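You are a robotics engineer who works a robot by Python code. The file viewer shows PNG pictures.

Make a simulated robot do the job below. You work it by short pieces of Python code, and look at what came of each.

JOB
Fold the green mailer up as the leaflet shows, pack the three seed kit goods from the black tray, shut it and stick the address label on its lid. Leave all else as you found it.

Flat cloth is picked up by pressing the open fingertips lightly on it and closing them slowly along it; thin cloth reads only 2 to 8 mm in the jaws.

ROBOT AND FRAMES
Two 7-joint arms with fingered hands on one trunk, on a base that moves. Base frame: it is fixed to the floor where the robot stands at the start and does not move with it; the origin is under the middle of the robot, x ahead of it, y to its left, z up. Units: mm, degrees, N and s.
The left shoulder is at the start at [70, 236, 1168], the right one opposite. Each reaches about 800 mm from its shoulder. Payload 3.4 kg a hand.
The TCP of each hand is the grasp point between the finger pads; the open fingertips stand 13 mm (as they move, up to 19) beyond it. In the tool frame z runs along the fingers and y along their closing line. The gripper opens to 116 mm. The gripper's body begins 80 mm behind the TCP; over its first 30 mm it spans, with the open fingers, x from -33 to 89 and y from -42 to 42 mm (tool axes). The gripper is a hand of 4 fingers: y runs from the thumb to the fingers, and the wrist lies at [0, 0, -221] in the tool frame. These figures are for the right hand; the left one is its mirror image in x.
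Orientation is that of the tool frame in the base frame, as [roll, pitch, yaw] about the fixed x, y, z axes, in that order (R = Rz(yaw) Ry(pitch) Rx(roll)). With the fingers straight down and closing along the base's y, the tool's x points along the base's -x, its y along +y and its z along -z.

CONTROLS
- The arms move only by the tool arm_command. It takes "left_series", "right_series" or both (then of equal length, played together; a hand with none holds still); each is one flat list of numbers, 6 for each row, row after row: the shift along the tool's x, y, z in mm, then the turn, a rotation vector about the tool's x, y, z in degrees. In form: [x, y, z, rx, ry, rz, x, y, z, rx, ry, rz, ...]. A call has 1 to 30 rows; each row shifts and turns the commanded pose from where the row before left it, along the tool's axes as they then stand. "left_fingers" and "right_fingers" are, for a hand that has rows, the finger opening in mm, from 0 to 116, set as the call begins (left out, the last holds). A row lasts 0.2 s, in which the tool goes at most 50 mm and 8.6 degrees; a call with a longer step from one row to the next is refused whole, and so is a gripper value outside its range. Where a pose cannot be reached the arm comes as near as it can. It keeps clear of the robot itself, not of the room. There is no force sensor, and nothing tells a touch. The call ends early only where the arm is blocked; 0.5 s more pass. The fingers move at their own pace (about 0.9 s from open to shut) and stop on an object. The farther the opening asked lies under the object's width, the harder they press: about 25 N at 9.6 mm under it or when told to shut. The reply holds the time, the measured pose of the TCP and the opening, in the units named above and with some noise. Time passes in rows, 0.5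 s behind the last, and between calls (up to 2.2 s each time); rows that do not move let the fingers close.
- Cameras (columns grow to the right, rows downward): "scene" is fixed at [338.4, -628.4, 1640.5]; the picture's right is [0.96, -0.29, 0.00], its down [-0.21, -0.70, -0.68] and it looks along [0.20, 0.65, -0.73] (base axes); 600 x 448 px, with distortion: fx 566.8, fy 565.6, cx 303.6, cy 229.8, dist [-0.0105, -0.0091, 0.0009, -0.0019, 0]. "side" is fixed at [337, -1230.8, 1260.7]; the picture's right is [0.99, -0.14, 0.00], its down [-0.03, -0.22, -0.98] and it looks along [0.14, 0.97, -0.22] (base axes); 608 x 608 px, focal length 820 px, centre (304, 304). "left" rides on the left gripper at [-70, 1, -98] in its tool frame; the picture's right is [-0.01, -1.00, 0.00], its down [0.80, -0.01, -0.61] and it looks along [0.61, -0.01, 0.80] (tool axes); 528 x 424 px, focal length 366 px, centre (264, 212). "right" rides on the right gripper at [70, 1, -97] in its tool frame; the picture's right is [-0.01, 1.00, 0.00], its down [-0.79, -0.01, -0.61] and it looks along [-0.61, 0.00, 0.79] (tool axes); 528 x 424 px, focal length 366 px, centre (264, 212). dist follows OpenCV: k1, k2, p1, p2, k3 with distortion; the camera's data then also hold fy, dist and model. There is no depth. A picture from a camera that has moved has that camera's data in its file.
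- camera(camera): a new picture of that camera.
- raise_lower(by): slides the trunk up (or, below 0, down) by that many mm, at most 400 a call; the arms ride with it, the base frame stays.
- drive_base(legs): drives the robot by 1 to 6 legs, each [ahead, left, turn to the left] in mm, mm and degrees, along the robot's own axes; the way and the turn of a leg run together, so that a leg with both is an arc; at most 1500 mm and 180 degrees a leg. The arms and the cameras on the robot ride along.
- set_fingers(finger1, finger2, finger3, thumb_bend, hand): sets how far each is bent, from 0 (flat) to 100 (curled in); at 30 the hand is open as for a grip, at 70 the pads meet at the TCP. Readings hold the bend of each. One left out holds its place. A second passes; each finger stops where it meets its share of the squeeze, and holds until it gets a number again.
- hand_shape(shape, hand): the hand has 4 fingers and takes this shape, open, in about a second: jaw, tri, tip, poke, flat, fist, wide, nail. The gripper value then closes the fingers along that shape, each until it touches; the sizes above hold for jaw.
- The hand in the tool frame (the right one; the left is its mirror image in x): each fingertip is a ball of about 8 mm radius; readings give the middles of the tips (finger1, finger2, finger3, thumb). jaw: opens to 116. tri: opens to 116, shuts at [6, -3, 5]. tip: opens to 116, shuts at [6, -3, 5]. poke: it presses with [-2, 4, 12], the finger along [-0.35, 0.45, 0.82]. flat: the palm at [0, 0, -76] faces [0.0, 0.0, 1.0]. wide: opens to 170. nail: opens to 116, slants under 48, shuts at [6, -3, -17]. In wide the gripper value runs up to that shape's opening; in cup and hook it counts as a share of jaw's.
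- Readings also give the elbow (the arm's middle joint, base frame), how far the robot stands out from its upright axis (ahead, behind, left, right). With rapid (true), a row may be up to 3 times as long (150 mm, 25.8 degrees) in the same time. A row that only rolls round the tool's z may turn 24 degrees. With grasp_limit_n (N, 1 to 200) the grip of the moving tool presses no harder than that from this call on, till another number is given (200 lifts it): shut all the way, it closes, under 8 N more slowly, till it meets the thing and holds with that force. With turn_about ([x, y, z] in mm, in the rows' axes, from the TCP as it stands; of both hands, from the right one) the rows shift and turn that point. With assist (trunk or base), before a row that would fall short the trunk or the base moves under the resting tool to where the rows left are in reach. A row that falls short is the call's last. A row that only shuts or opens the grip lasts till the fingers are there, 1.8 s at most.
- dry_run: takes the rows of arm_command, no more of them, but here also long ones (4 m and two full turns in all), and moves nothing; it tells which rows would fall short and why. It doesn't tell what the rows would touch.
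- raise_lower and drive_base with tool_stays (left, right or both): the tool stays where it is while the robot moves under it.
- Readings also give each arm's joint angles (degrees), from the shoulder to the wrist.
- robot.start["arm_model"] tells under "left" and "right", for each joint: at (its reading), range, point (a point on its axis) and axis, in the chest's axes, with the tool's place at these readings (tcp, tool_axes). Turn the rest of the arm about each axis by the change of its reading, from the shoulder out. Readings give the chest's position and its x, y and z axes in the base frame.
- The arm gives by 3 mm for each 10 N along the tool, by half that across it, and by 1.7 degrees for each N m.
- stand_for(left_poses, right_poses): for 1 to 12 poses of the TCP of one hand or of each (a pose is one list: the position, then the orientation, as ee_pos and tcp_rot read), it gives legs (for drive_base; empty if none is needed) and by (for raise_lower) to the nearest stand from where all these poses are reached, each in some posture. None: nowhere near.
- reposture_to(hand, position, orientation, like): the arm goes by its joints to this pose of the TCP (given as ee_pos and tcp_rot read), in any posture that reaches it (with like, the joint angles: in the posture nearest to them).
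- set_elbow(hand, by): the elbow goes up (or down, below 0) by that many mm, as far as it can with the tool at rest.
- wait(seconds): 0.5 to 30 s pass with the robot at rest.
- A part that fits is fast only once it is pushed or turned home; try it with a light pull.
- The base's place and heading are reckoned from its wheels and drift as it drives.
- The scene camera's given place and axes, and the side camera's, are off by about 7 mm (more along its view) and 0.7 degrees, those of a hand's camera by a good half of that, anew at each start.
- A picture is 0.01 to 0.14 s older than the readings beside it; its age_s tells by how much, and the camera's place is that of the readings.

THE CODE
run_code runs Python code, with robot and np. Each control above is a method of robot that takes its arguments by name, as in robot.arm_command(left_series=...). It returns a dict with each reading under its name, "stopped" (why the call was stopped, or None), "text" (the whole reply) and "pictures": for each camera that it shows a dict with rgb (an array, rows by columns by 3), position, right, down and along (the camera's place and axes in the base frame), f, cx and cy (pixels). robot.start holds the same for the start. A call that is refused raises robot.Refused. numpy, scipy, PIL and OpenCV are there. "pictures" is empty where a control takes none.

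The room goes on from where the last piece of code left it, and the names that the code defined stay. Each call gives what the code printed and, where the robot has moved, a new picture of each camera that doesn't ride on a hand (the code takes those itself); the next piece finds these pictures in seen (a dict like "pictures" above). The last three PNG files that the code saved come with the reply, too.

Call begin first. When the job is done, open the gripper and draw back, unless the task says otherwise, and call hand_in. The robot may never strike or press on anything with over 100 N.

Request:
begin()

```text
The code runs in /workdir/runs/start0.
clock: 0.0
left_ee_pos: [449.3, 164.3, 1069.8]
left_tcp_rot: [179.9, -0.1, 180.0]
left_gripper_width: 115.9
left_shape: jaw
left_bend: [30.0, 30.0, 30.0, 30.0]
left_fingertips: [[-19.9, 65.9, 5.1], [18.7, 65.6, 5.4], [19.0, -65.5, 5.2], [-18.9, -66.6, 4.7]]
left_joint angles: [84.9, 40.3, -61.7, 103.4, -88.0, 115.2, -27.5]
left_elbow: [297.8, 392.0, 1164.0]
right_ee_pos: [360.2, -196.7, 1123.2]
right_tcp_rot: [180.0, -0.2, 179.9]
right_gripper_width: 115.8
right_shape: jaw
right_bend: [30.0, 30.0, 30.0, 30.0]
right_fingertips: [[19.4, 66.1, 5.2], [-19.4, 66.3, 5.7], [-18.7, -65.4, 4.6], [18.9, -65.8, 4.6]]
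right_joint angles: [-7.2, 143.6, 30.8, 119.8, -35.9, 76.8, 132.1]
right_elbow: [121.5, -385.5, 1394.2]
trunk travel left (down, up): [-675.0, 265.0]
robot x, y, heading: [-1.1, 1.9, 0.1]
stands out: [545.0, 263.0, 468.0, 461.0]
chest position: [2.7, -1.5, 1167.3]
chest axes: [[1.0, 0.0, -0.0024], [0.0, 1.0, 0.0001], [0.0024, -0.0001, 1.0]]
at 0 s; pictures: scene, side
```

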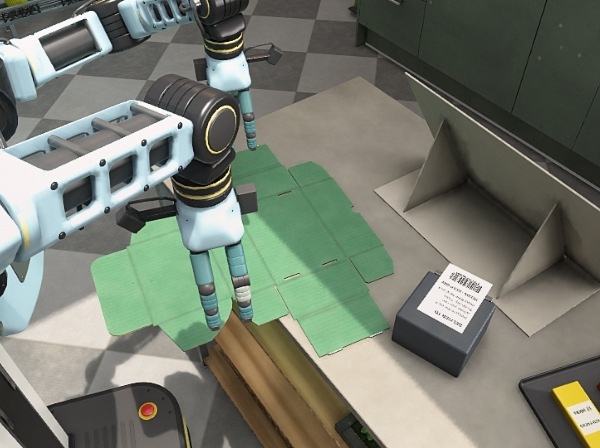

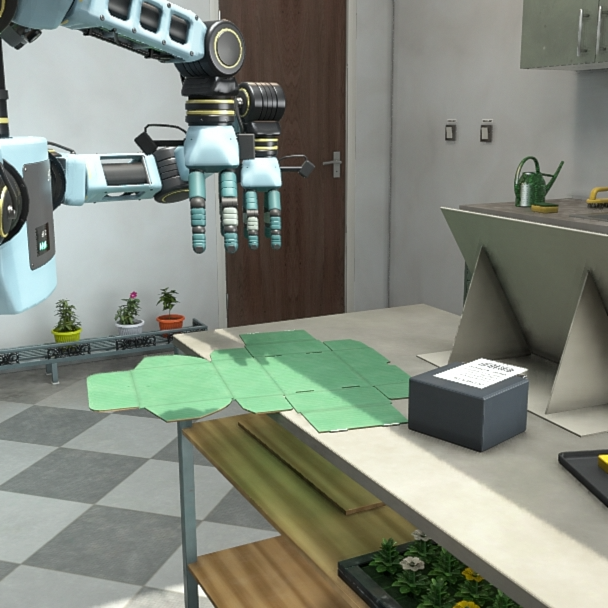

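```python
from PIL import Image
import json
print({k:(v if k!='pictures' else list(v)) for k,v in robot.start.items() if k not in('text',)})
def save(p,name,sc=1):
    im=Image.fromarray(p['rgb'])
    if sc!=1: im=im.resize((int(im.width*sc),int(im.height*sc)),Image.LANCZOS)
    im.save(name)
for c in ['left','right']:
    r=robot.camera(camera=c)
    p=r['pictures'][c]
    print({k:v for k,v in p.items() if k!='rgb'})
    save(p,c+'.png',2)
save(robot.start['pictures']['scene'],'scene.png',2)
```

```text
{'stopped': None, 'clock': 0.0, 'left_ee_pos': [449.3, 164.3, 1069.8], 'left_tcp_rot': [179.9, -0.1, 180.0], 'left_gripper_width': 115.9, 'left_shape': 'jaw', 'left_bend': [30.0, 30.0, 30.0, 30.0], 'left_fingertips': [[-19.9, 65.9, 5.1], [18.7, 65.6, 5.4], [19.0, -65.5, 5.2], [-18.9, -66.6, 4.7]], 'left_joint angles': [84.9, 40.3, -61.7, 103.4, -88.0, 115.2, -27.5], 'left_elbow': [297.8, 392.0, 1164.0], 'right_ee_pos': [360.2, -196.7, 1123.2], 'right_tcp_rot': [180.0, -0.2, 179.9], 'right_gripper_width': 115.8, 'right_shape': 'jaw', 'right_bend': [30.0, 30.0, 30.0, 30.0], 'right_fingertips': [[19.4, 66.1, 5.2], [-19.4, 66.3, 5.7], [-18.7, -65.4, 4.6], [18.9, -65.8, 4.6]], 'right_joint angles': [-7.2, 143.6, 30.8, 119.8, -35.9, 76.8, 132.1], 'right_elbow': [121.5, -385.5, 1394.2], 'trunk travel left (down, up)': [-675.0, 265.0], 'robot x, y, heading': [-1.1, 1.9, 0.1], 'stands out': [545.0, 263.0, 468.0, 461.0], 'chest position': [2.7, -1.5, 1167.3], 'chest axes': [[1.0, 0.0, -0.0024], [0.0, 1.0, 0.0001], [0.0024, -0.0001, 1.0]], 'pictures': ['scene', 'right', 'left', 'side'], 'arm_model': {'left': {'at': [84.9, 40.34, -61.65, 103.4, -88.04, 115.21, -27.48], 'range': [[-66.0, 170.0], [-23.0, 147.0], [-147.0, 147.0], [2.0, 144.0], [-164.0, 164.0], [-115.0, 115.0], [-172.0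, 172.0]], 'point': [[67.2, 169.2, 0.2], [67.2, 236.1, 0.2], [129.5, 289.3, -5.2], [292.4, 394.0, -5.7], [358.0, 329.6, 36.8], [443.9, 164.0, 125.0], [444.1, 164.0, 70.0]], 'axis': [[0.0, -1.0, 0.0001], [0.0866, 0.0001, 0.9962], [-0.7593, -0.6474, 0.0661], [0.23, -0.362, -0.9034], [-0.4163, 0.8025, -0.4275], [0.887, 0.4617, 0.003], [-0.0035, 0.0002, 1.0]], 'slides': [False, False, False, False, False, False, False], 'tcp': [444.7, 164.0, -96.4], 'tool_axes': [[-1.0, -0.0003, -0.0035], [-0.0003, 1.0, -0.0002], [0.0035, -0.0002, -1.0]]}, 'right': {'at': [-7.2, 143.57, 30.84, 119.75, -35.86, 76.76, 132.09], 'range': [[-66.0, 170.0], [-23.0, 147.0], [-147.0, 147.0], [2.0, 144.0], [-164.0, 164.0], [-115.0, 115.0], [-172.0, 172.0]], 'point': [[67.2, -169.1, 0.3], [67.2, -236.0, 0.3], [75.4, -284.7, 65.8], [119.8, -386.6, 224.3], [205.2, -332.1, 225.0], [354.4, -197.4, 178.4], [354.6, -197.4, 123.4]], 'axis': [[0.0, -1.0, 0.0001], [-0.9924, 0.0, 0.1231], [0.099, -0.5938, 0.7985], [-0.446, 0.6909, 0.569], [0.7231, 0.6527, -0.2258], [-0.6704, 0.742, -0.002], [0.0038, 0.0008, -1.0]], 'slides': [False, False, False, False, False, False, False], 'tcp': [355.3, -197.2, -43.0], 'tool_axes': [[-1.0, -0.0002, -0.0038], [-0.0002, 1.0, 0.0007], [0.0038, 0.0008, -1.0]]}}}
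{'position': array([ 519.7,  164.1, 1166.3]), 'right': array([ 0.0096, -1.    ,  0.0011]), 'down': array([-0.7945, -0.007 ,  0.6073]), 'along': array([-0.6072, -0.0067, -0.7944]), 'f': 366.1, 'cx': 264.0, 'cy': 212.0, 'age_s': 0.026}
{'position': array([ 289.7, -196.8, 1220.3]), 'right': array([0.0102, 1.    , 0.001 ]), 'down': array([ 0.7944, -0.0088,  0.6073]), 'along': array([ 0.6073, -0.0054, -0.7945]), 'f': 366.1, 'cx': 264.0, 'cy': 212.0, 'age_s': 0.043}
at 0 s; pictures: left.png, right.png, scene.png
```

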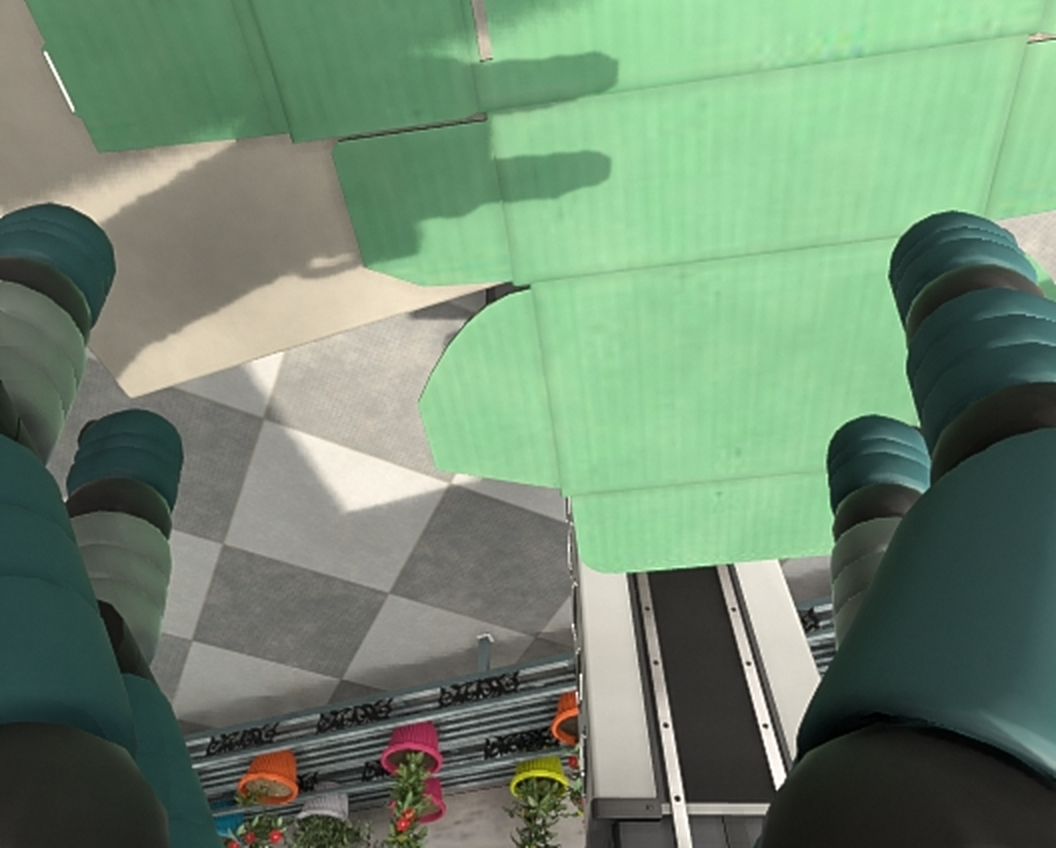

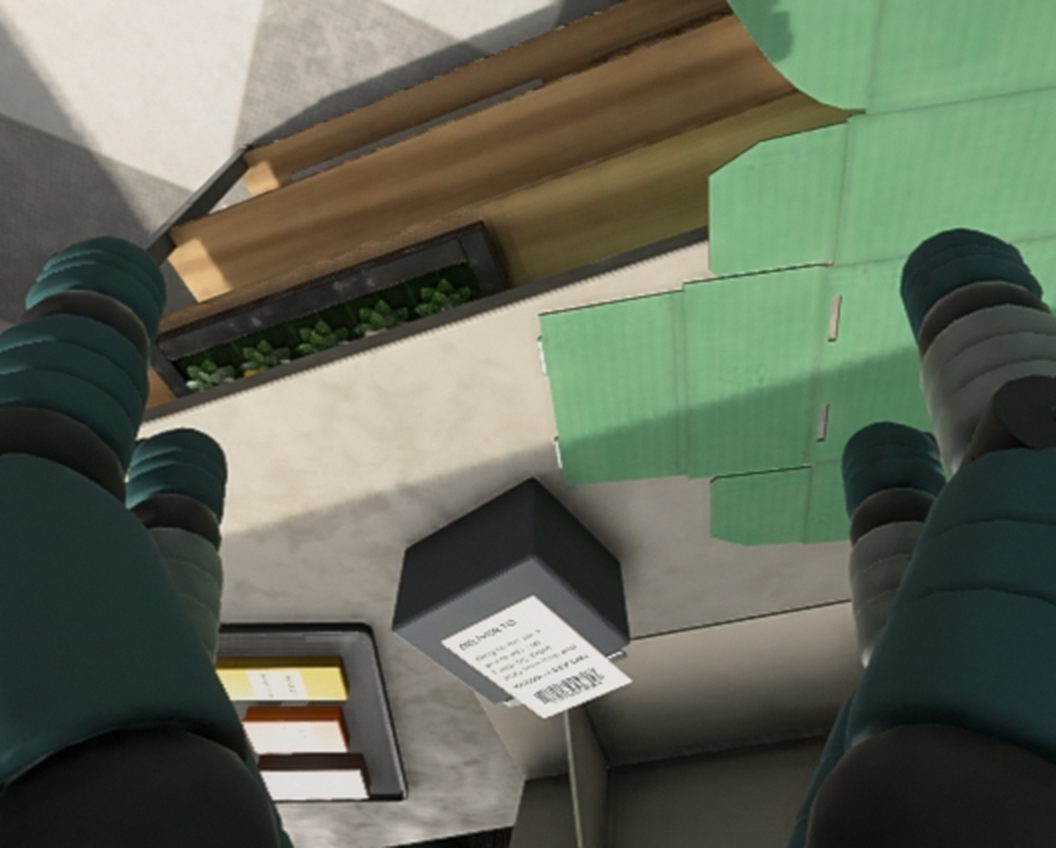

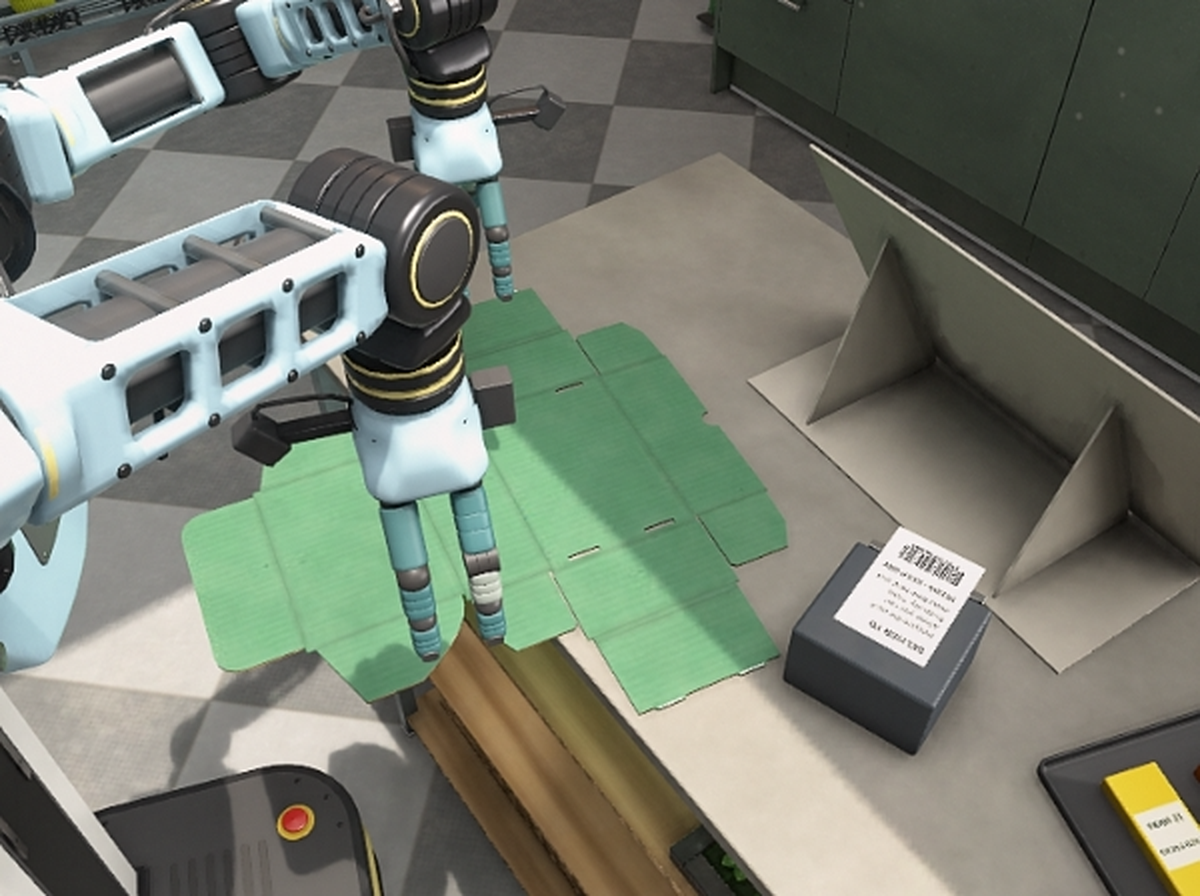

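```python
import time, cv2
from scipy.spatial.transform import Rotation as Rot
np.set_printoptions(precision=1,suppress=True,linewidth=160)
P0=robot.start['pictures']
for c in P0: print(c,{k:v for k,v in P0[c].items() if k!='rgb'})
def ray(p,u,v):
    fy=p.get('fy',p['f'])
    if 'dist' in p and p['dist'] is not None:
        K=np.array([[p['f'],0,p['cx']],[0,fy,p['cy']],[0,0,1]])
        x,y=cv2.undistortPoints(np.array([[[u,v]]],float),K,np.array(p['dist'],float))[0,0]
    else: x,y=(u-p['cx'])/p['f'],(v-p['cy'])/fy
    d=x*np.array(p['right'])+y*np.array(p['down'])+np.array(p['along'])
    return np.array(p['position'],float),d/np.linalg.norm(d)
def onz(p,u,v,z):
    o,d=ray(p,u,v); return o+d*(z-o[2])/d[2]
def tri(*obs):
    A=np.zeros((3,3));b=np.zeros(3);R=[]
    for p,u,v in obs:
        o,d=ray(p,u,v);M=np.eye(3)-np.outer(d,d);A+=M;b+=M@o;R.append((o,M))
    X=np.linalg.solve(A,b)
    return X,[round(float(np.linalg.norm(M@(X-o))),1) for o,M in R]
def proj(p,X):
    X=np.atleast_2d(np.array(X,float))-np.array(p['position'])
    c=np.stack([X@np.array(p['right']),X@np.array(p['down']),X@np.array(p['along'])],1)
    fy=p.get('fy',p['f'])
    if 'dist' in p and p['dist'] is not None:
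        K=np.array([[p['f'],0,p['cx']],[0,fy,p['cy']],[0,0,1]])
        return cv2.projectPoints(c,np.zeros(3),np.zeros(3),K,np.array(p['dist'],float))[0][:,0]
    return np.stack([p['cx']+p['f']*c[:,0]/c[:,2],p['cy']+fy*c[:,1]/c[:,2]],1)
S,D,Rr,L=P0['scene'],P0['side'],P0['right'],P0['left']
print('table far corner',tri((S,360,76.5),(D,424,304)))
print('stand top left',tri((S,405,72),(D,441,208)))
print('stand base corner',tri((S,374,191),(D,416,355)))
print('stand base corner2',tri((S,529,336),(D,583,435)))
print('blank corner',tri((S,320,357),(D,319,432),(Rr,270,157)))
print('blank corner2',tri((S,389,327),(D,410,422),(Rr,283,242)))
print('block',tri((S,457,376),(D,483,451),(Rr,201,275)))
print('table left corner',tri((D,173,335),(L,65,198)))
save(D,'side.png',2)
```

```text
scene {'position': array([ 338.4, -628.4, 1640.5]), 'right': array([ 1. , -0.3,  0. ]), 'down': array([-0.2, -0.7, -0.7]), 'along': array([ 0.2,  0.7, -0.7]), 'f': 566.8, 'cx': 303.6, 'cy': 229.8, 'fy': 565.6, 'dist': array([-0., -0.,  0., -0.,  0.]), 'model': 'radial', 'age_s': 0.103}
right {'position': array([ 289.7, -196.8, 1220.3]), 'right': array([0., 1., 0.]), 'down': array([ 0.8, -0. ,  0.6]), 'along': array([ 0.6, -0. , -0.8]), 'f': 366.1, 'cx': 264.0, 'cy': 212.0, 'age_s': 0.043}
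left {'position': array([ 519.7,  164.1, 1166.3]), 'right': array([ 0., -1.,  0.]), 'down': array([-0.8, -0. ,  0.6]), 'along': array([-0.6, -0. , -0.8]), 'f': 366.1, 'cx': 264.0, 'cy': 212.0, 'age_s': 0.026}
side {'position': array([  337. , -1230.8,  1260.7]), 'right': array([ 1. , -0.1,  0. ]), 'down': array([-0. , -0.2, -1. ]), 'along': array([ 0.1,  1. , -0.2]), 'f': 820.2, 'cx': 304.0, 'cy': 304.0, 'age_s': 0.115}
table far corner (array([861.2, 563.3, 841.1]), [8.5, 8.5])
stand top left (array([ 768.7,  158.7, 1106.7]), [5.9, 5.9])
stand base corner (array([727.9, 141.9, 846.7]), [5.0, 5.0])
stand base corner2 (array([ 847. , -254. ,  843.2]), [7.0, 7.0])
blank corner (array([ 500.2, -191. ,  843.1]), [1.8, 3.8, 2.4])
blank corner2 (array([ 630.6, -172.5,  844. ]), [5.7, 5.8, 1.3])
block (array([ 694. , -290.8,  846.9]), [6.3, 5.9, 3.6])
table left corner (array([295.2, 373.7, 843. ]), [4.5, 4.5])
at 0 s; pictures: side.png
```

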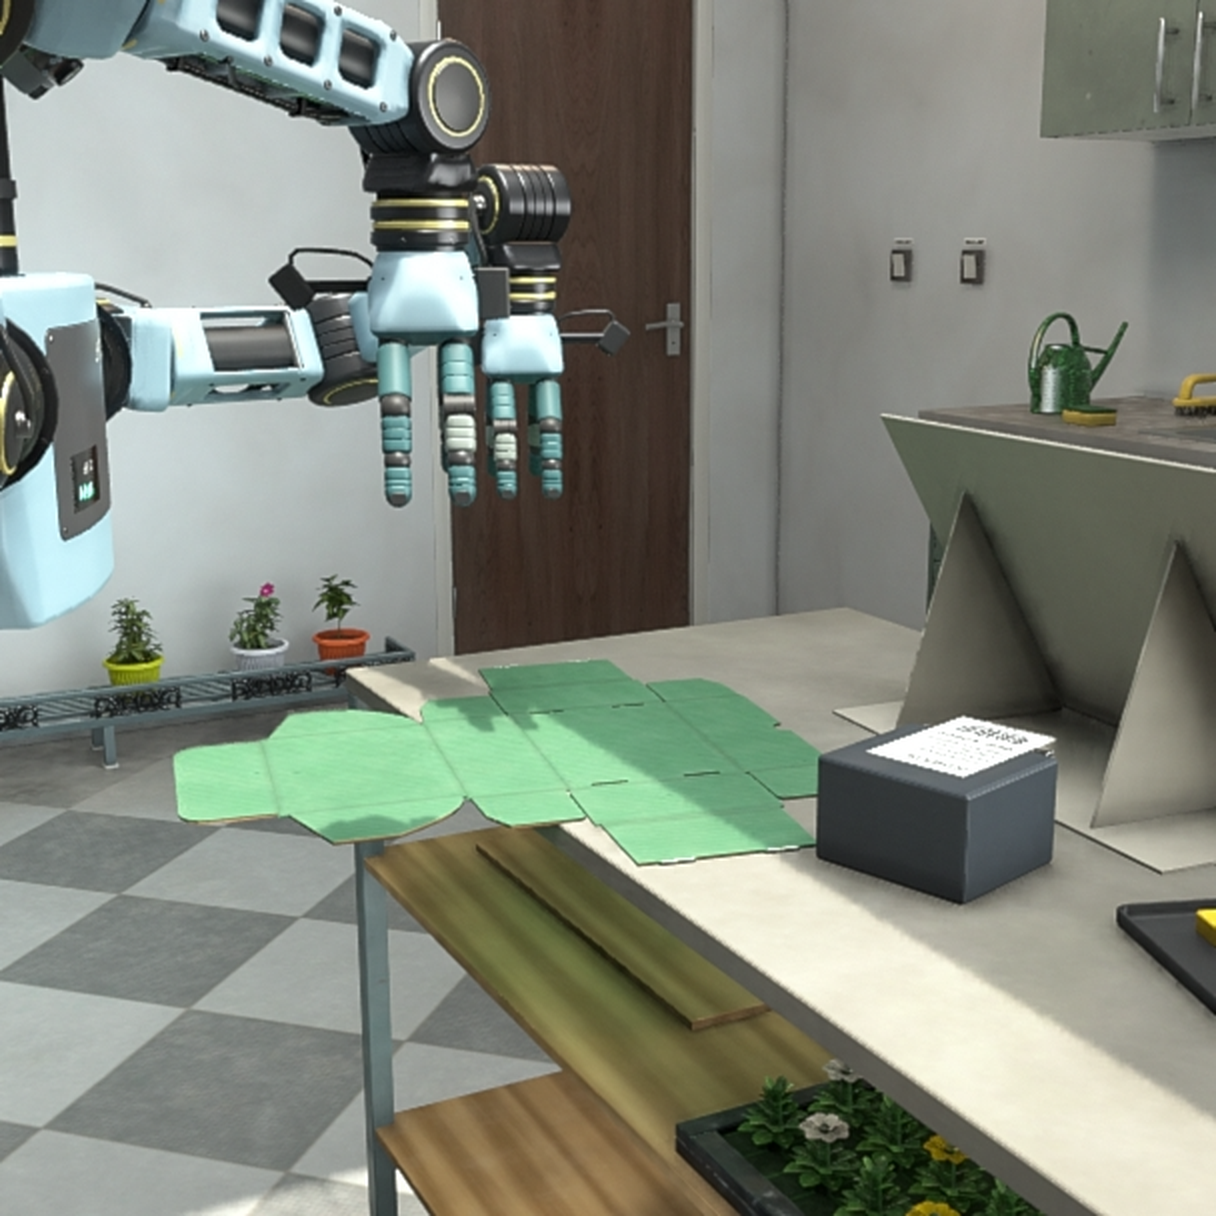

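```python
def ortho(p,z,x0,x1,y0,y1,s=1.0,grid=50):
    # picture: up = +x, right = -y
    xs=np.arange(x1,x0,-1/s);ys=np.arange(y1,y0,-1/s)
    X,Y=np.meshgrid(xs,ys,indexing='ij')
    Pn=np.stack([X.ravel(),Y.ravel(),np.full(X.size,z)],1)
    uv=proj(p,Pn).reshape(X.shape+(2,)).astype(np.float32)
    dep=((Pn-p['position'])@p['along']).reshape(X.shape)
    uv[dep<10]=-10
    im=cv2.remap(p['rgb'],uv[...,0],uv[...,1],cv2.INTER_CUBIC).copy()
    if grid:
        ov=im.copy()
        for x in np.arange(np.ceil(x0/grid)*grid,x1,grid):
            r=int((x1-x)*s);cv2.line(ov,(0,r),(im.shape[1],r),(255,0,0),1);cv2.putText(im,str(int(x)),(2,r-2),0,0.4,(255,255,0),1);cv2.putText(ov,str(int(x)),(2,r-2),0,0.4,(255,255,0),1)
        for y in np.arange(np.ceil(y0/grid)*grid,y1,grid):
            c=int((y1-y)*s);cv2.line(ov,(c,0),(c,im.shape[0]),(255,0,0),1);cv2.putText(im,str(int(y)),(c+2,12),0,0.4,(255,255,0),1);cv2.putText(ov,str(int(y)),(c+2,12),0,0.4,(255,255,0),1)
        im=cv2.addWeighted(im,0.7,ov,0.3,0)
    return im
Image.fromarray(ortho(S,843,100,1100,-700,600,0.9,100)).save('a.png')
Image.fromarray(ortho(S,0,-600,2400,-800,2600,0.3,200)).save('b.png')
for uv in [(357,47),(480,120),(600,200)]: print(onz(S,*uv,0))
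for uv in [(50,408),(160,384),(185,410),(192,447)]: print(onz(S,*uv,250))
```

```text
[1485.4 2106.9    0. ]
[1812.6 1283.8    0. ]
[2020.3  637.9    0. ]
[-98.6 196.2 250. ]
[183.3 182.3 250. ]
[236.   89.5 250. ]
[237.6 -12.1 250. ]
at 0 s; pictures: a.png, b.png
```

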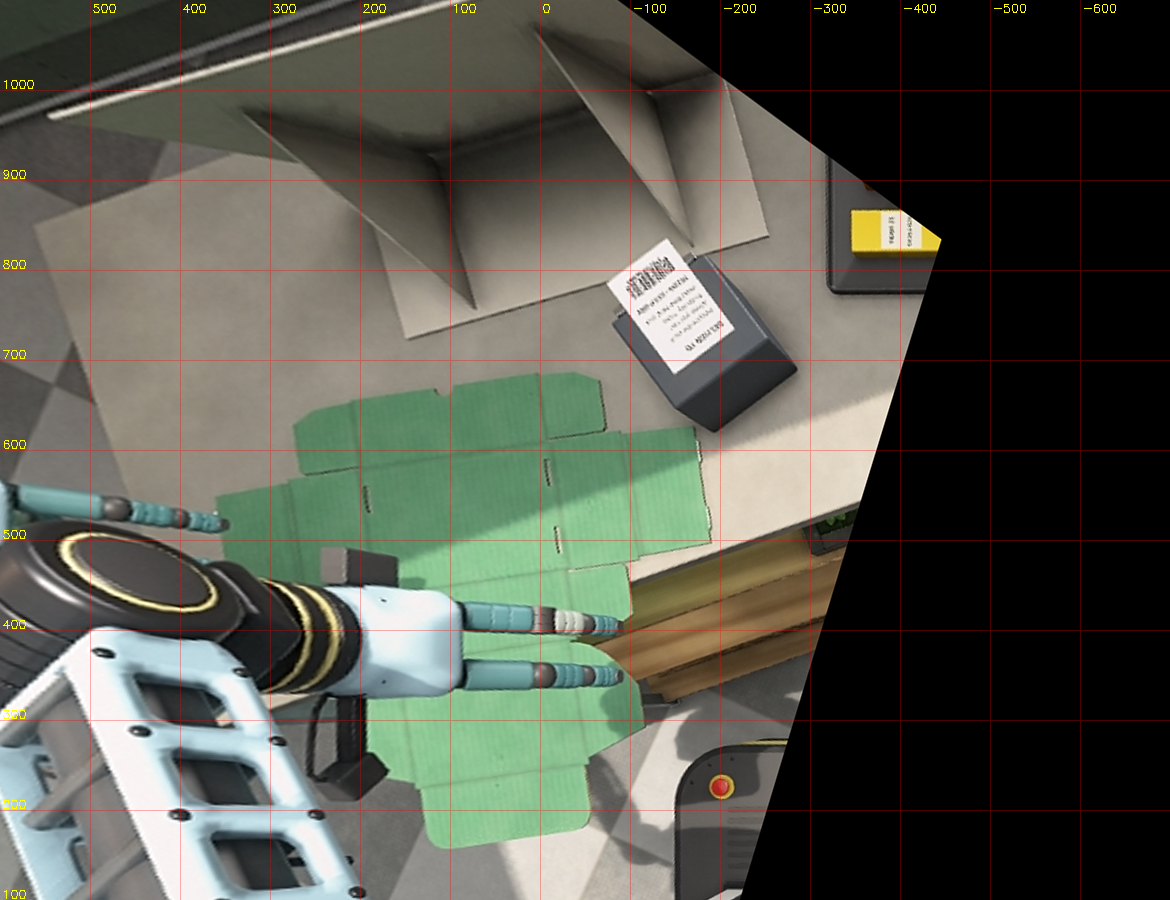

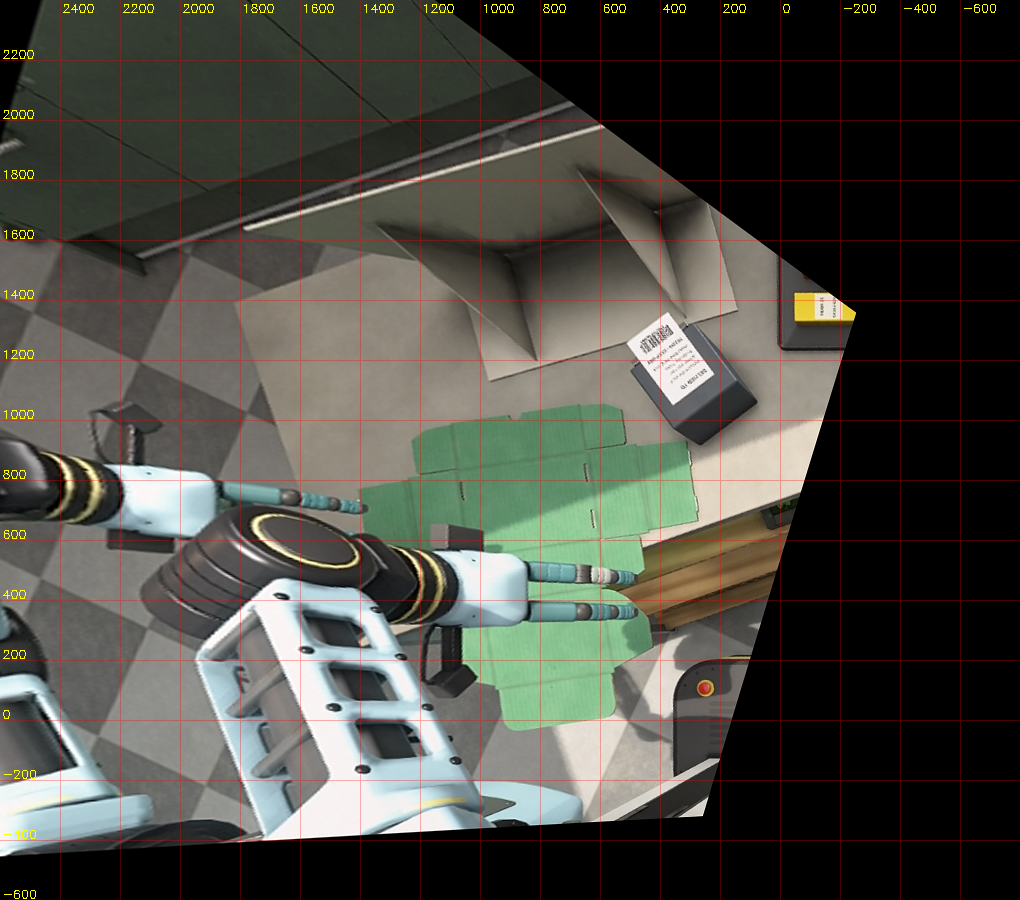

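```python
print('rail foot',onz(L,243,335,0),onz(D,55,384,0))
ST={'r':robot.start}
def Rm(e): return Rot.from_euler('xyz',e,degrees=True).as_matrix()
def Eu(R): return Rot.from_matrix(R).as_euler('xyz',degrees=True)
def meas(h,r=None):
    r=r or ST['r']; return np.array(r[h+'_ee_pos'],float),Rm(r[h+'_tcp_rot'])
CMD={}
def sync(*hs):
    for h in hs or ('left','right'): CMD[h]=meas(h)
def upd(r):
    if 'left_ee_pos' in r: ST['r']=r
    if r.get('stopped'): print('STOPPED:',r['stopped'])
    return r
def show(hs=('left','right')):
    r=ST['r']
    for h in hs:
        p,R=meas(h);cp,cR=CMD[h]
        print(h,'pos',p,'rot',np.array(r[h+'_tcp_rot']),'err',p-cp,'ang',round(np.degrees(Rot.from_matrix(R@cR.T).magnitude()),1),'w',r[h+'_gripper_width'],'J',np.round(r[h+'_joint angles']),'elb',np.round(r[h+'_elbow']))
def drive(legs,**k):
    r=upd(robot.drive_base(legs=legs,**k)); sync(); print('base',r['robot x, y, heading'],r['stands out']); return r
def cam(c,name=None,sc=2):
    r=robot.camera(camera=c); p=r['pictures'][c]
    if name: save(p,name,sc)
    return p
sync()
r=drive([[-150,0,0],[0,0,18],[0,950,0]])
print(r['text'])
pr=cam('right','right.png',1.5)
```

```text
rail foot [-1208.1   259.5     0. ] [-333.7 2716.4    0. ]
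base [-454.1, 879.7, 19.1] [545.0, 263.0, 467.0, 462.0]
clock: 7.2
left_ee_pos: [-77.9, 1176.9, 1070.6]
left_tcp_rot: [179.9, -0.1, -161.0]
left_gripper_width: 115.9
left_shape: jaw
left_bend: [30.0, 30.0, 30.0, 30.0]
left_fingertips: [[-19.9, 65.9, 5.1], [18.7, 65.6, 5.4], [19.0, -65.5, 5.2], [-18.9, -66.6, 4.7]]
left_joint angles: [84.9, 40.3, -61.6, 103.4, -88.0, 115.2, -27.5]
left_elbow: [-296.4, 1342.6, 1164.3]
right_ee_pos: [-44.2, 807.2, 1124.0]
right_tcp_rot: [179.9, -0.1, -161.0]
right_gripper_width: 115.8
right_shape: jaw
right_bend: [30.0, 30.0, 30.0, 30.0]
right_fingertips: [[19.4, 66.1, 5.2], [-19.4, 66.3, 5.7], [-18.7, -65.4, 4.6], [18.9, -65.8, 4.6]]
right_joint angles: [-7.3, 143.6, 30.8, 119.7, -35.8, 76.8, 132.0]
right_elbow: [-208.3, 548.6, 1391.7]
trunk travel left (down, up): [-675.0, 265.0]
robot x, y, heading: [-454.1, 879.7, 19.1]
stands out: [545.0, 263.0, 467.0, 462.0]
chest position: [-446.4, 876.3, 1168.1]
chest axes: [[0.9455, 0.3257, -0.0023], [-0.3257, 0.9455, 0.0009], [0.0025, -0.0001, 1.0]]
at 7 s; pictures: scene, side, right.png
```

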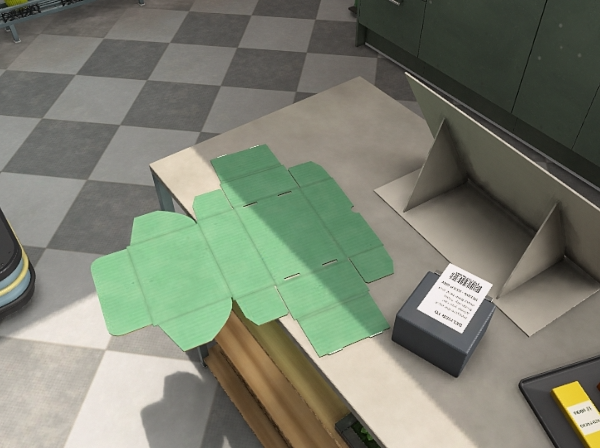

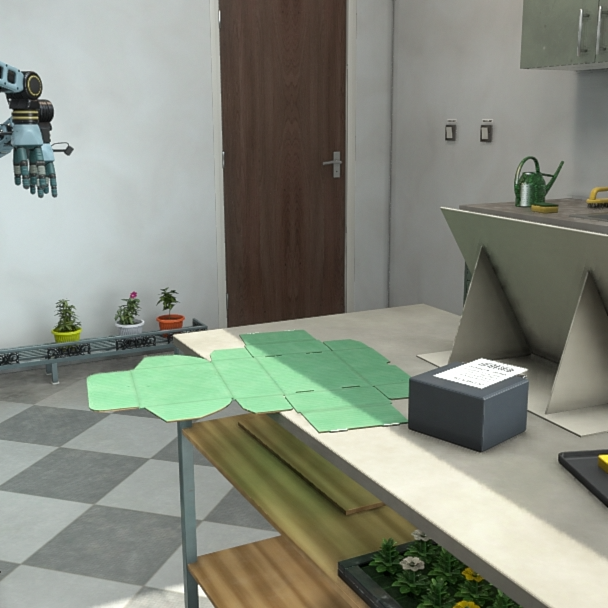

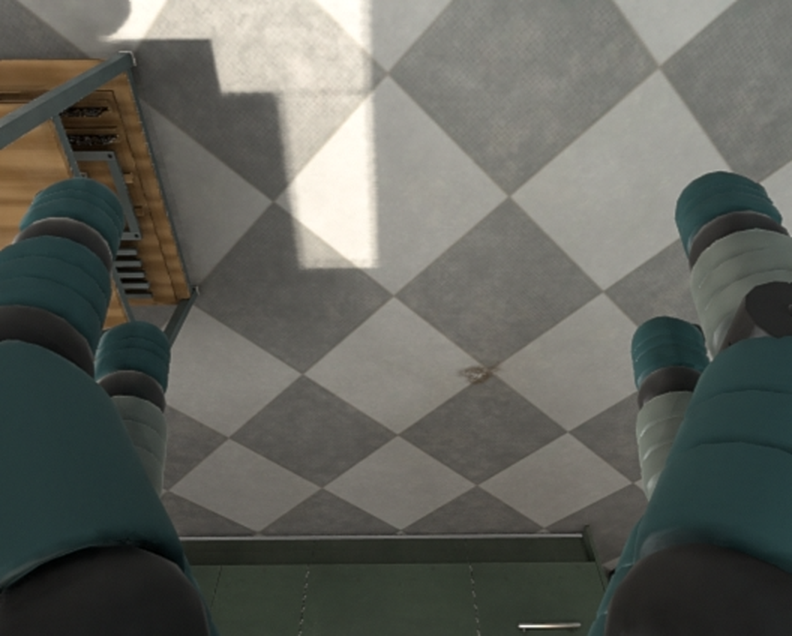

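```python
S0=seen['scene'];D0=seen['side']
print('cabinet base',onz(pr,200,358,0),onz(pr,380,356,0))
r=drive([[800,0,0],[0,0,-90],[0,0,-90],[-750,0,0]])
pr=cam('right','right.png',1.5);pl=cam('left','left.png',1.5)
```

```text
cabinet base [1927.5 1064.7    0. ] [1566.4 2077.1    0. ]
base [1005.6, 1339.3, -163.0] [547.0, 263.0, 468.0, 460.0]
at 24 s; pictures: scene, side, right.png, left.png
```

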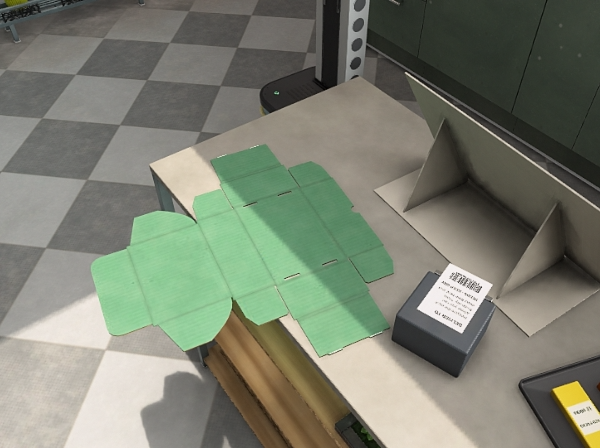

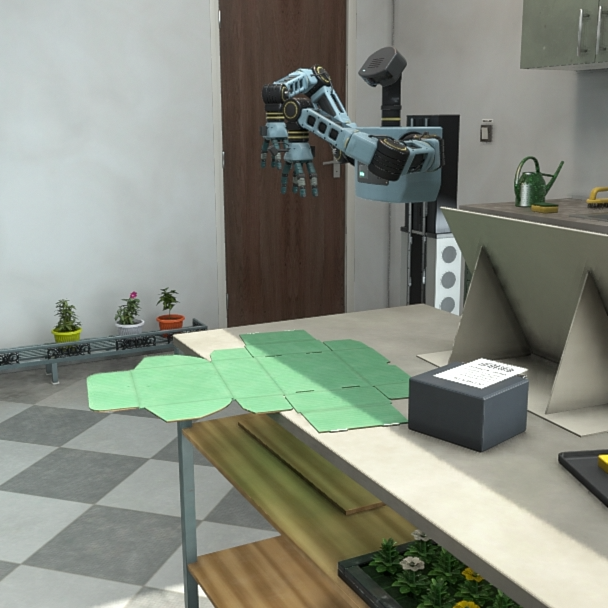

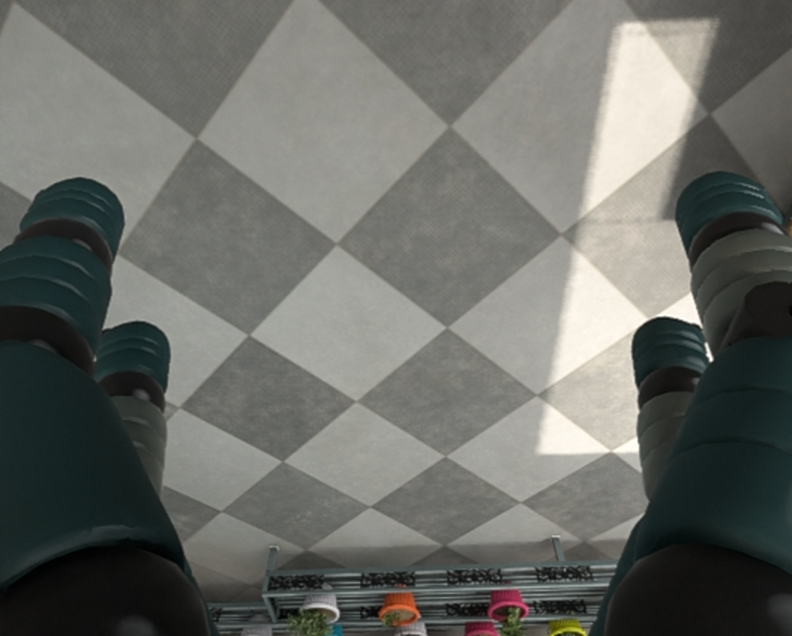

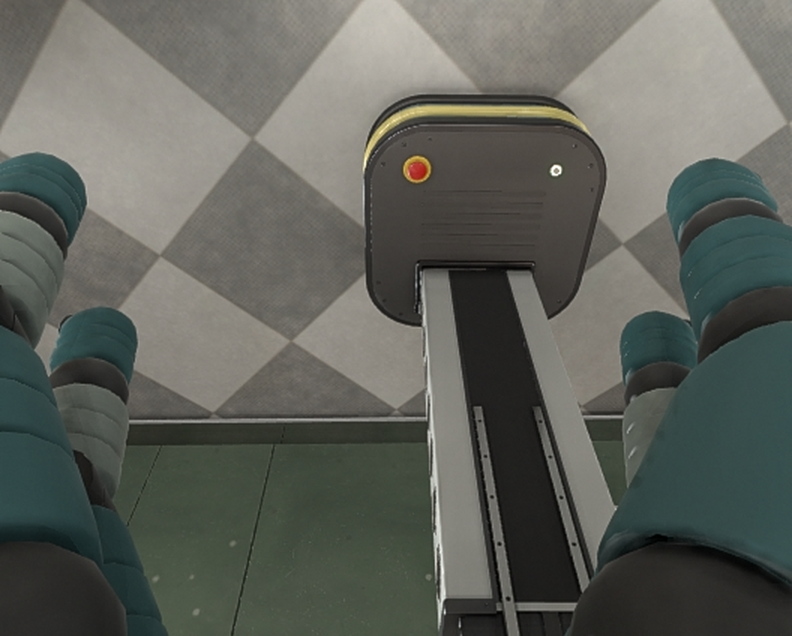

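```python
r=upd(robot.raise_lower(by=100));sync()
r=drive([[-150,0,1],[0,700,0]])
pr=cam('right','right.png',1.5);pl=cam('left','left.png',1.5)
```

```text
base [1363.4, 714.1, -161.2] [546.0, 263.0, 466.0, 462.0]
at 31 s; pictures: scene, side, right.png, left.png
```

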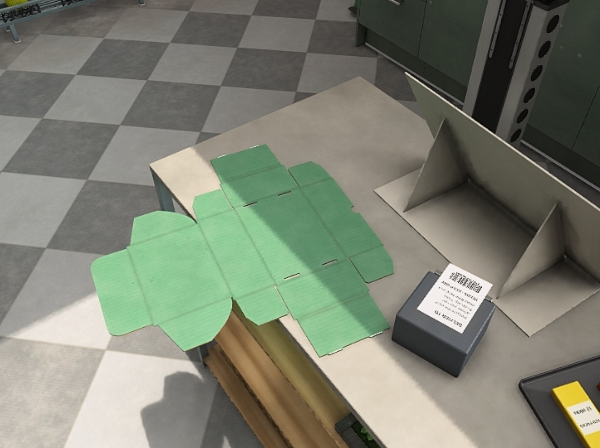

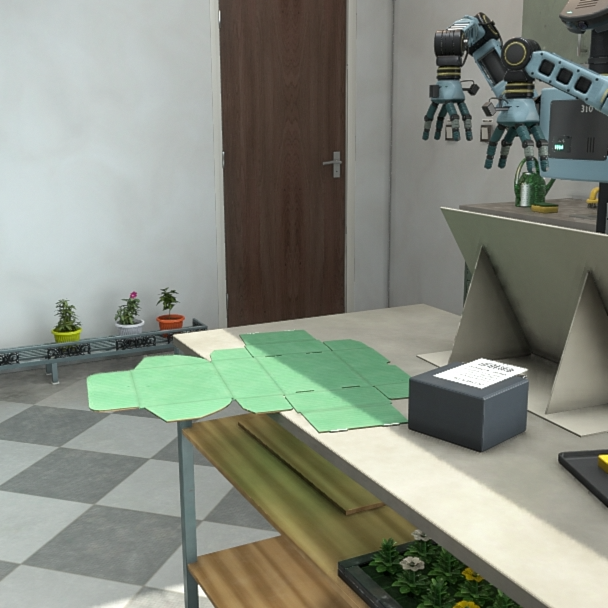

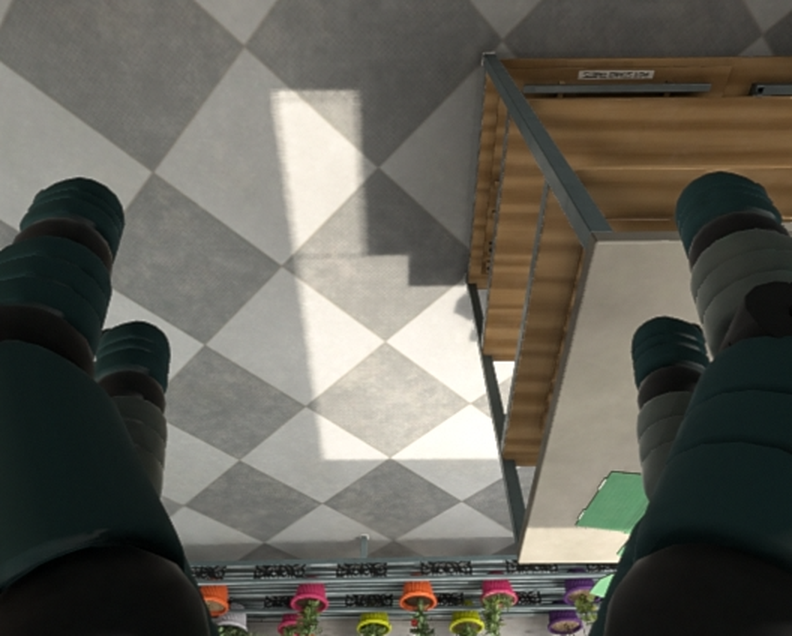

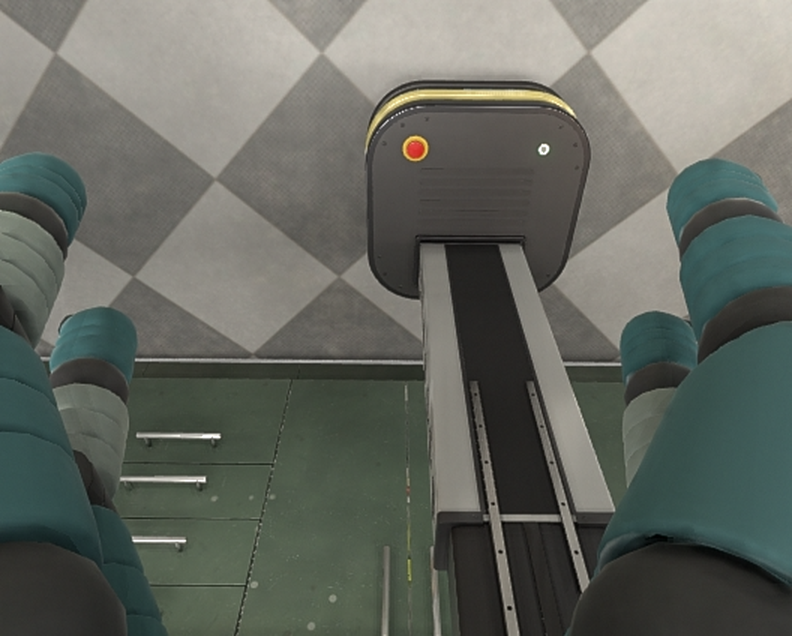

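```python
r=drive([[0,740,0]])
r=upd(robot.hand_shape(shape='wide',hand='right'))
pr=cam('right','right.png',2)
show()
```

```text
base [1588.5, 25.4, -162.6] [546.0, 263.0, 471.0, 457.0]
left pos [1208.5 -267.9 1170.2] rot [179.9  -0.2  17.3] err [-1.   4.4  1.4] ang 0.3 w 115.9 J [ 85.  40. -62. 103. -88. 115. -28.] elb [1425. -442. 1260.]
right pos [1185.3  103.7 1223.2] rot [179.9   0.   17.2] err [-1.4  3.6 -1.5] ang 0.2 w 170.4 J [ -7. 144.  31. 120. -36.  77. 132.] elb [1358.  352. 1494.]
at 36 s; pictures: scene, side, right.png
```

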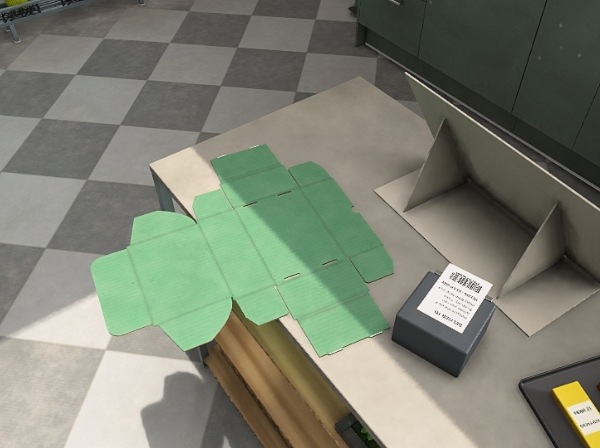

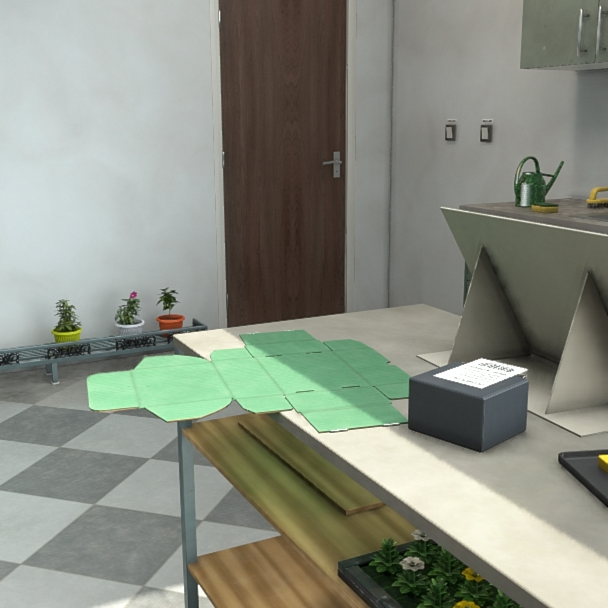

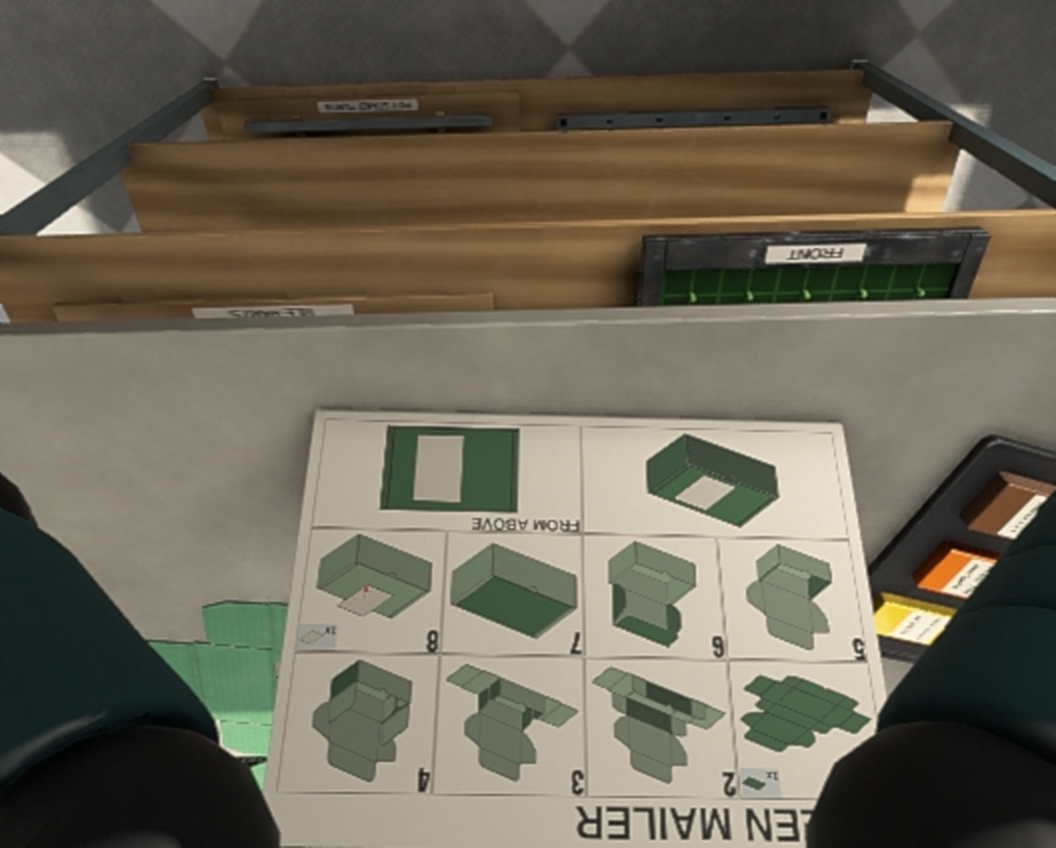

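```python
from scipy.spatial.transform import Slerp
def interp(p0,R0,p1,R1,n):
    rv=Rot.from_matrix(R0.T@R1).as_rotvec()
    return [(p0+(p1-p0)*k/n,R0@Rot.from_rotvec(rv*k/n).as_matrix()) for k in range(1,n+1)]
def nsteps(p0,R0,p1,R1,step,ang):
    return max(1,int(np.ceil(np.linalg.norm(p1-p0)/step-1e-6)),int(np.ceil(np.degrees(Rot.from_matrix(R0.T@R1).magnitude())/ang-1e-6)))
def torows(start,poses):
    p,R=start;rows=[]
    for q,Q in poses:
        rows+=list(R.T@(q-p))+list(np.degrees(Rot.from_matrix(R.T@Q).as_rotvec()));p,R=q,Q
    return [float(x) for x in rows]
def play(left=None,right=None,lf=None,rf=None,**kw):
    # left/right: equal-length lists of (pos,R), one per row
    n=len(left or right);r=None
    for i in range(0,n,30):
        a=dict(kw)
        for h,ps,f in (('left',left,lf),('right',right,rf)):
            if ps:
                a[h+'_series']=torows(CMD[h],ps[i:i+30])
                if f is not None and i==0: a[h+'_fingers']=float(f)
        r=upd(robot.arm_command(**a))
        for h,ps in (('left',left),('right',right)):
            if ps: CMD[h]=ps[i:i+30][-1]
        if r.get('stopped'):
            print(r['text'][:600]); sync(*[h for h,ps in (('left',left),('right',right)) if ps]); raise RuntimeError('stopped')
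    return r
def path(h,wps,step=30,ang=7):
    p,R=CMD[h];out=[]
    for w in wps:
        q,Q=w if isinstance(w,tuple) else (w,None)
        q=p if q is None else np.array(q,float);Q=R if Q is None else Q
        out+=interp(p,R,q,Q,nsteps(p,R,q,Q,step,ang));p,R=q,Q
    return out
def mv(h,*wps,step=30,ang=7,f=None,**kw):
    ps=path(h,wps,step,ang)
    return play(**{h:ps,h[0]+'f':f},**kw)
def dry(h,*wps):
    ps=[];p,R=CMD[h]
    for w in wps:
        q,Q=w if isinstance(w,tuple) else (w,None)
        q=p if q is None else np.array(q,float);Q=R if Q is None else Q
        ps.append((q,Q));p,R=q,Q
    r=robot.dry_run(**{h+'_series':torows(CMD[h],ps)}); print(r['text']); return r
def Rx(a): return Rot.from_euler('x',a,degrees=True).as_matrix()
def Ry(a): return Rot.from_euler('y',a,degrees=True).as_matrix()
def Rz(a): return Rot.from_euler('z',a,degrees=True).as_matrix()
V=lambda *a: np.array(a,float)
sync()
bl=onz(pr,843/2,424/2,846);br=onz(pr,314/2,410/2,846);print(bl,br,np.linalg.norm(bl-br))
u=(br-bl)/np.linalg.norm(br-bl); nh=np.cross(u,[0,0,1]);print(u*100,nh*100)
up=-nh*np.sin(np.radians(23))+V(0,0,1)*np.cos(np.radians(23)); nb=np.cross(u,up);print(nb*100)
ctr=(bl+br)/2+up*145
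CAMOFF={'right':V(70,1,-97),'left':V(-70,1,-98)}
Rv=CMD['right'][1]@Ry(-25)
print('along',Rv@V(-0.61,0,0.79)*100)
def campose(h,c,R): return (c-R@CAMOFF[h],R)
al=Rv@V(-0.6073,0,0.7945)
tp=campose('right',ctr-al*330,Rv);print(tp[0]);dry('right',tp)
```

```text
[ 979.9 -228.5  846. ] [869.4 186.2 846. ] 429.259094282726
[-25.7  96.6   0. ] [96.6 25.7 -0. ]
[88.9 23.7 39.1]
along [-84.7 -26.3 -45.8]
[1049.2   21.  1074.1]
every row is in reach
right fingertips at the last pose, as now bent (base frame): [[1101.0, -62.0, 1078.0], [1068.0, -73.0, 1095.0], [1012.0, 105.0, 1094.0], [1045.0, 116.0, 1078.0]]
at 36 s; pictures: scene, side
```

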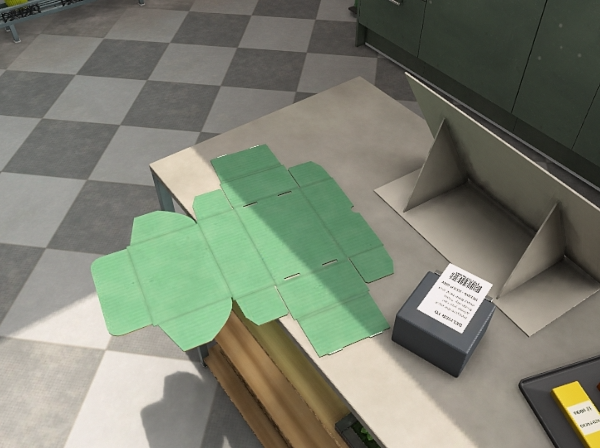

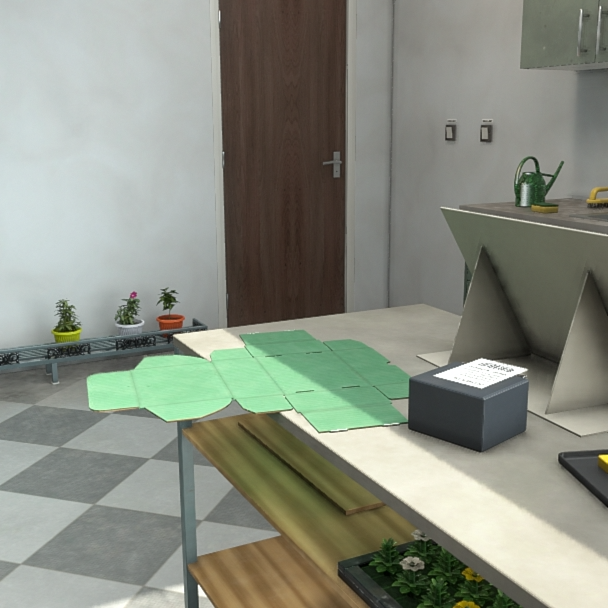

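```python
mv('right',tp);show(['right'])
p1=cam('right')
Image.fromarray(p1['rgb'][::-1,::-1]).resize((1320,1060),Image.LANCZOS).save('a.png')
```

```text
right pos [1049.6   20.9 1073.6] rot [-179.8   24.9   17.5] err [ 0.4 -0.1 -0.5] ang 0.4 w 170.4 J [-50. 143.  46. 115. -94.  54. 164.] elb [1225.  312. 1401.]
at 38 s; pictures: scene, side, a.png
```

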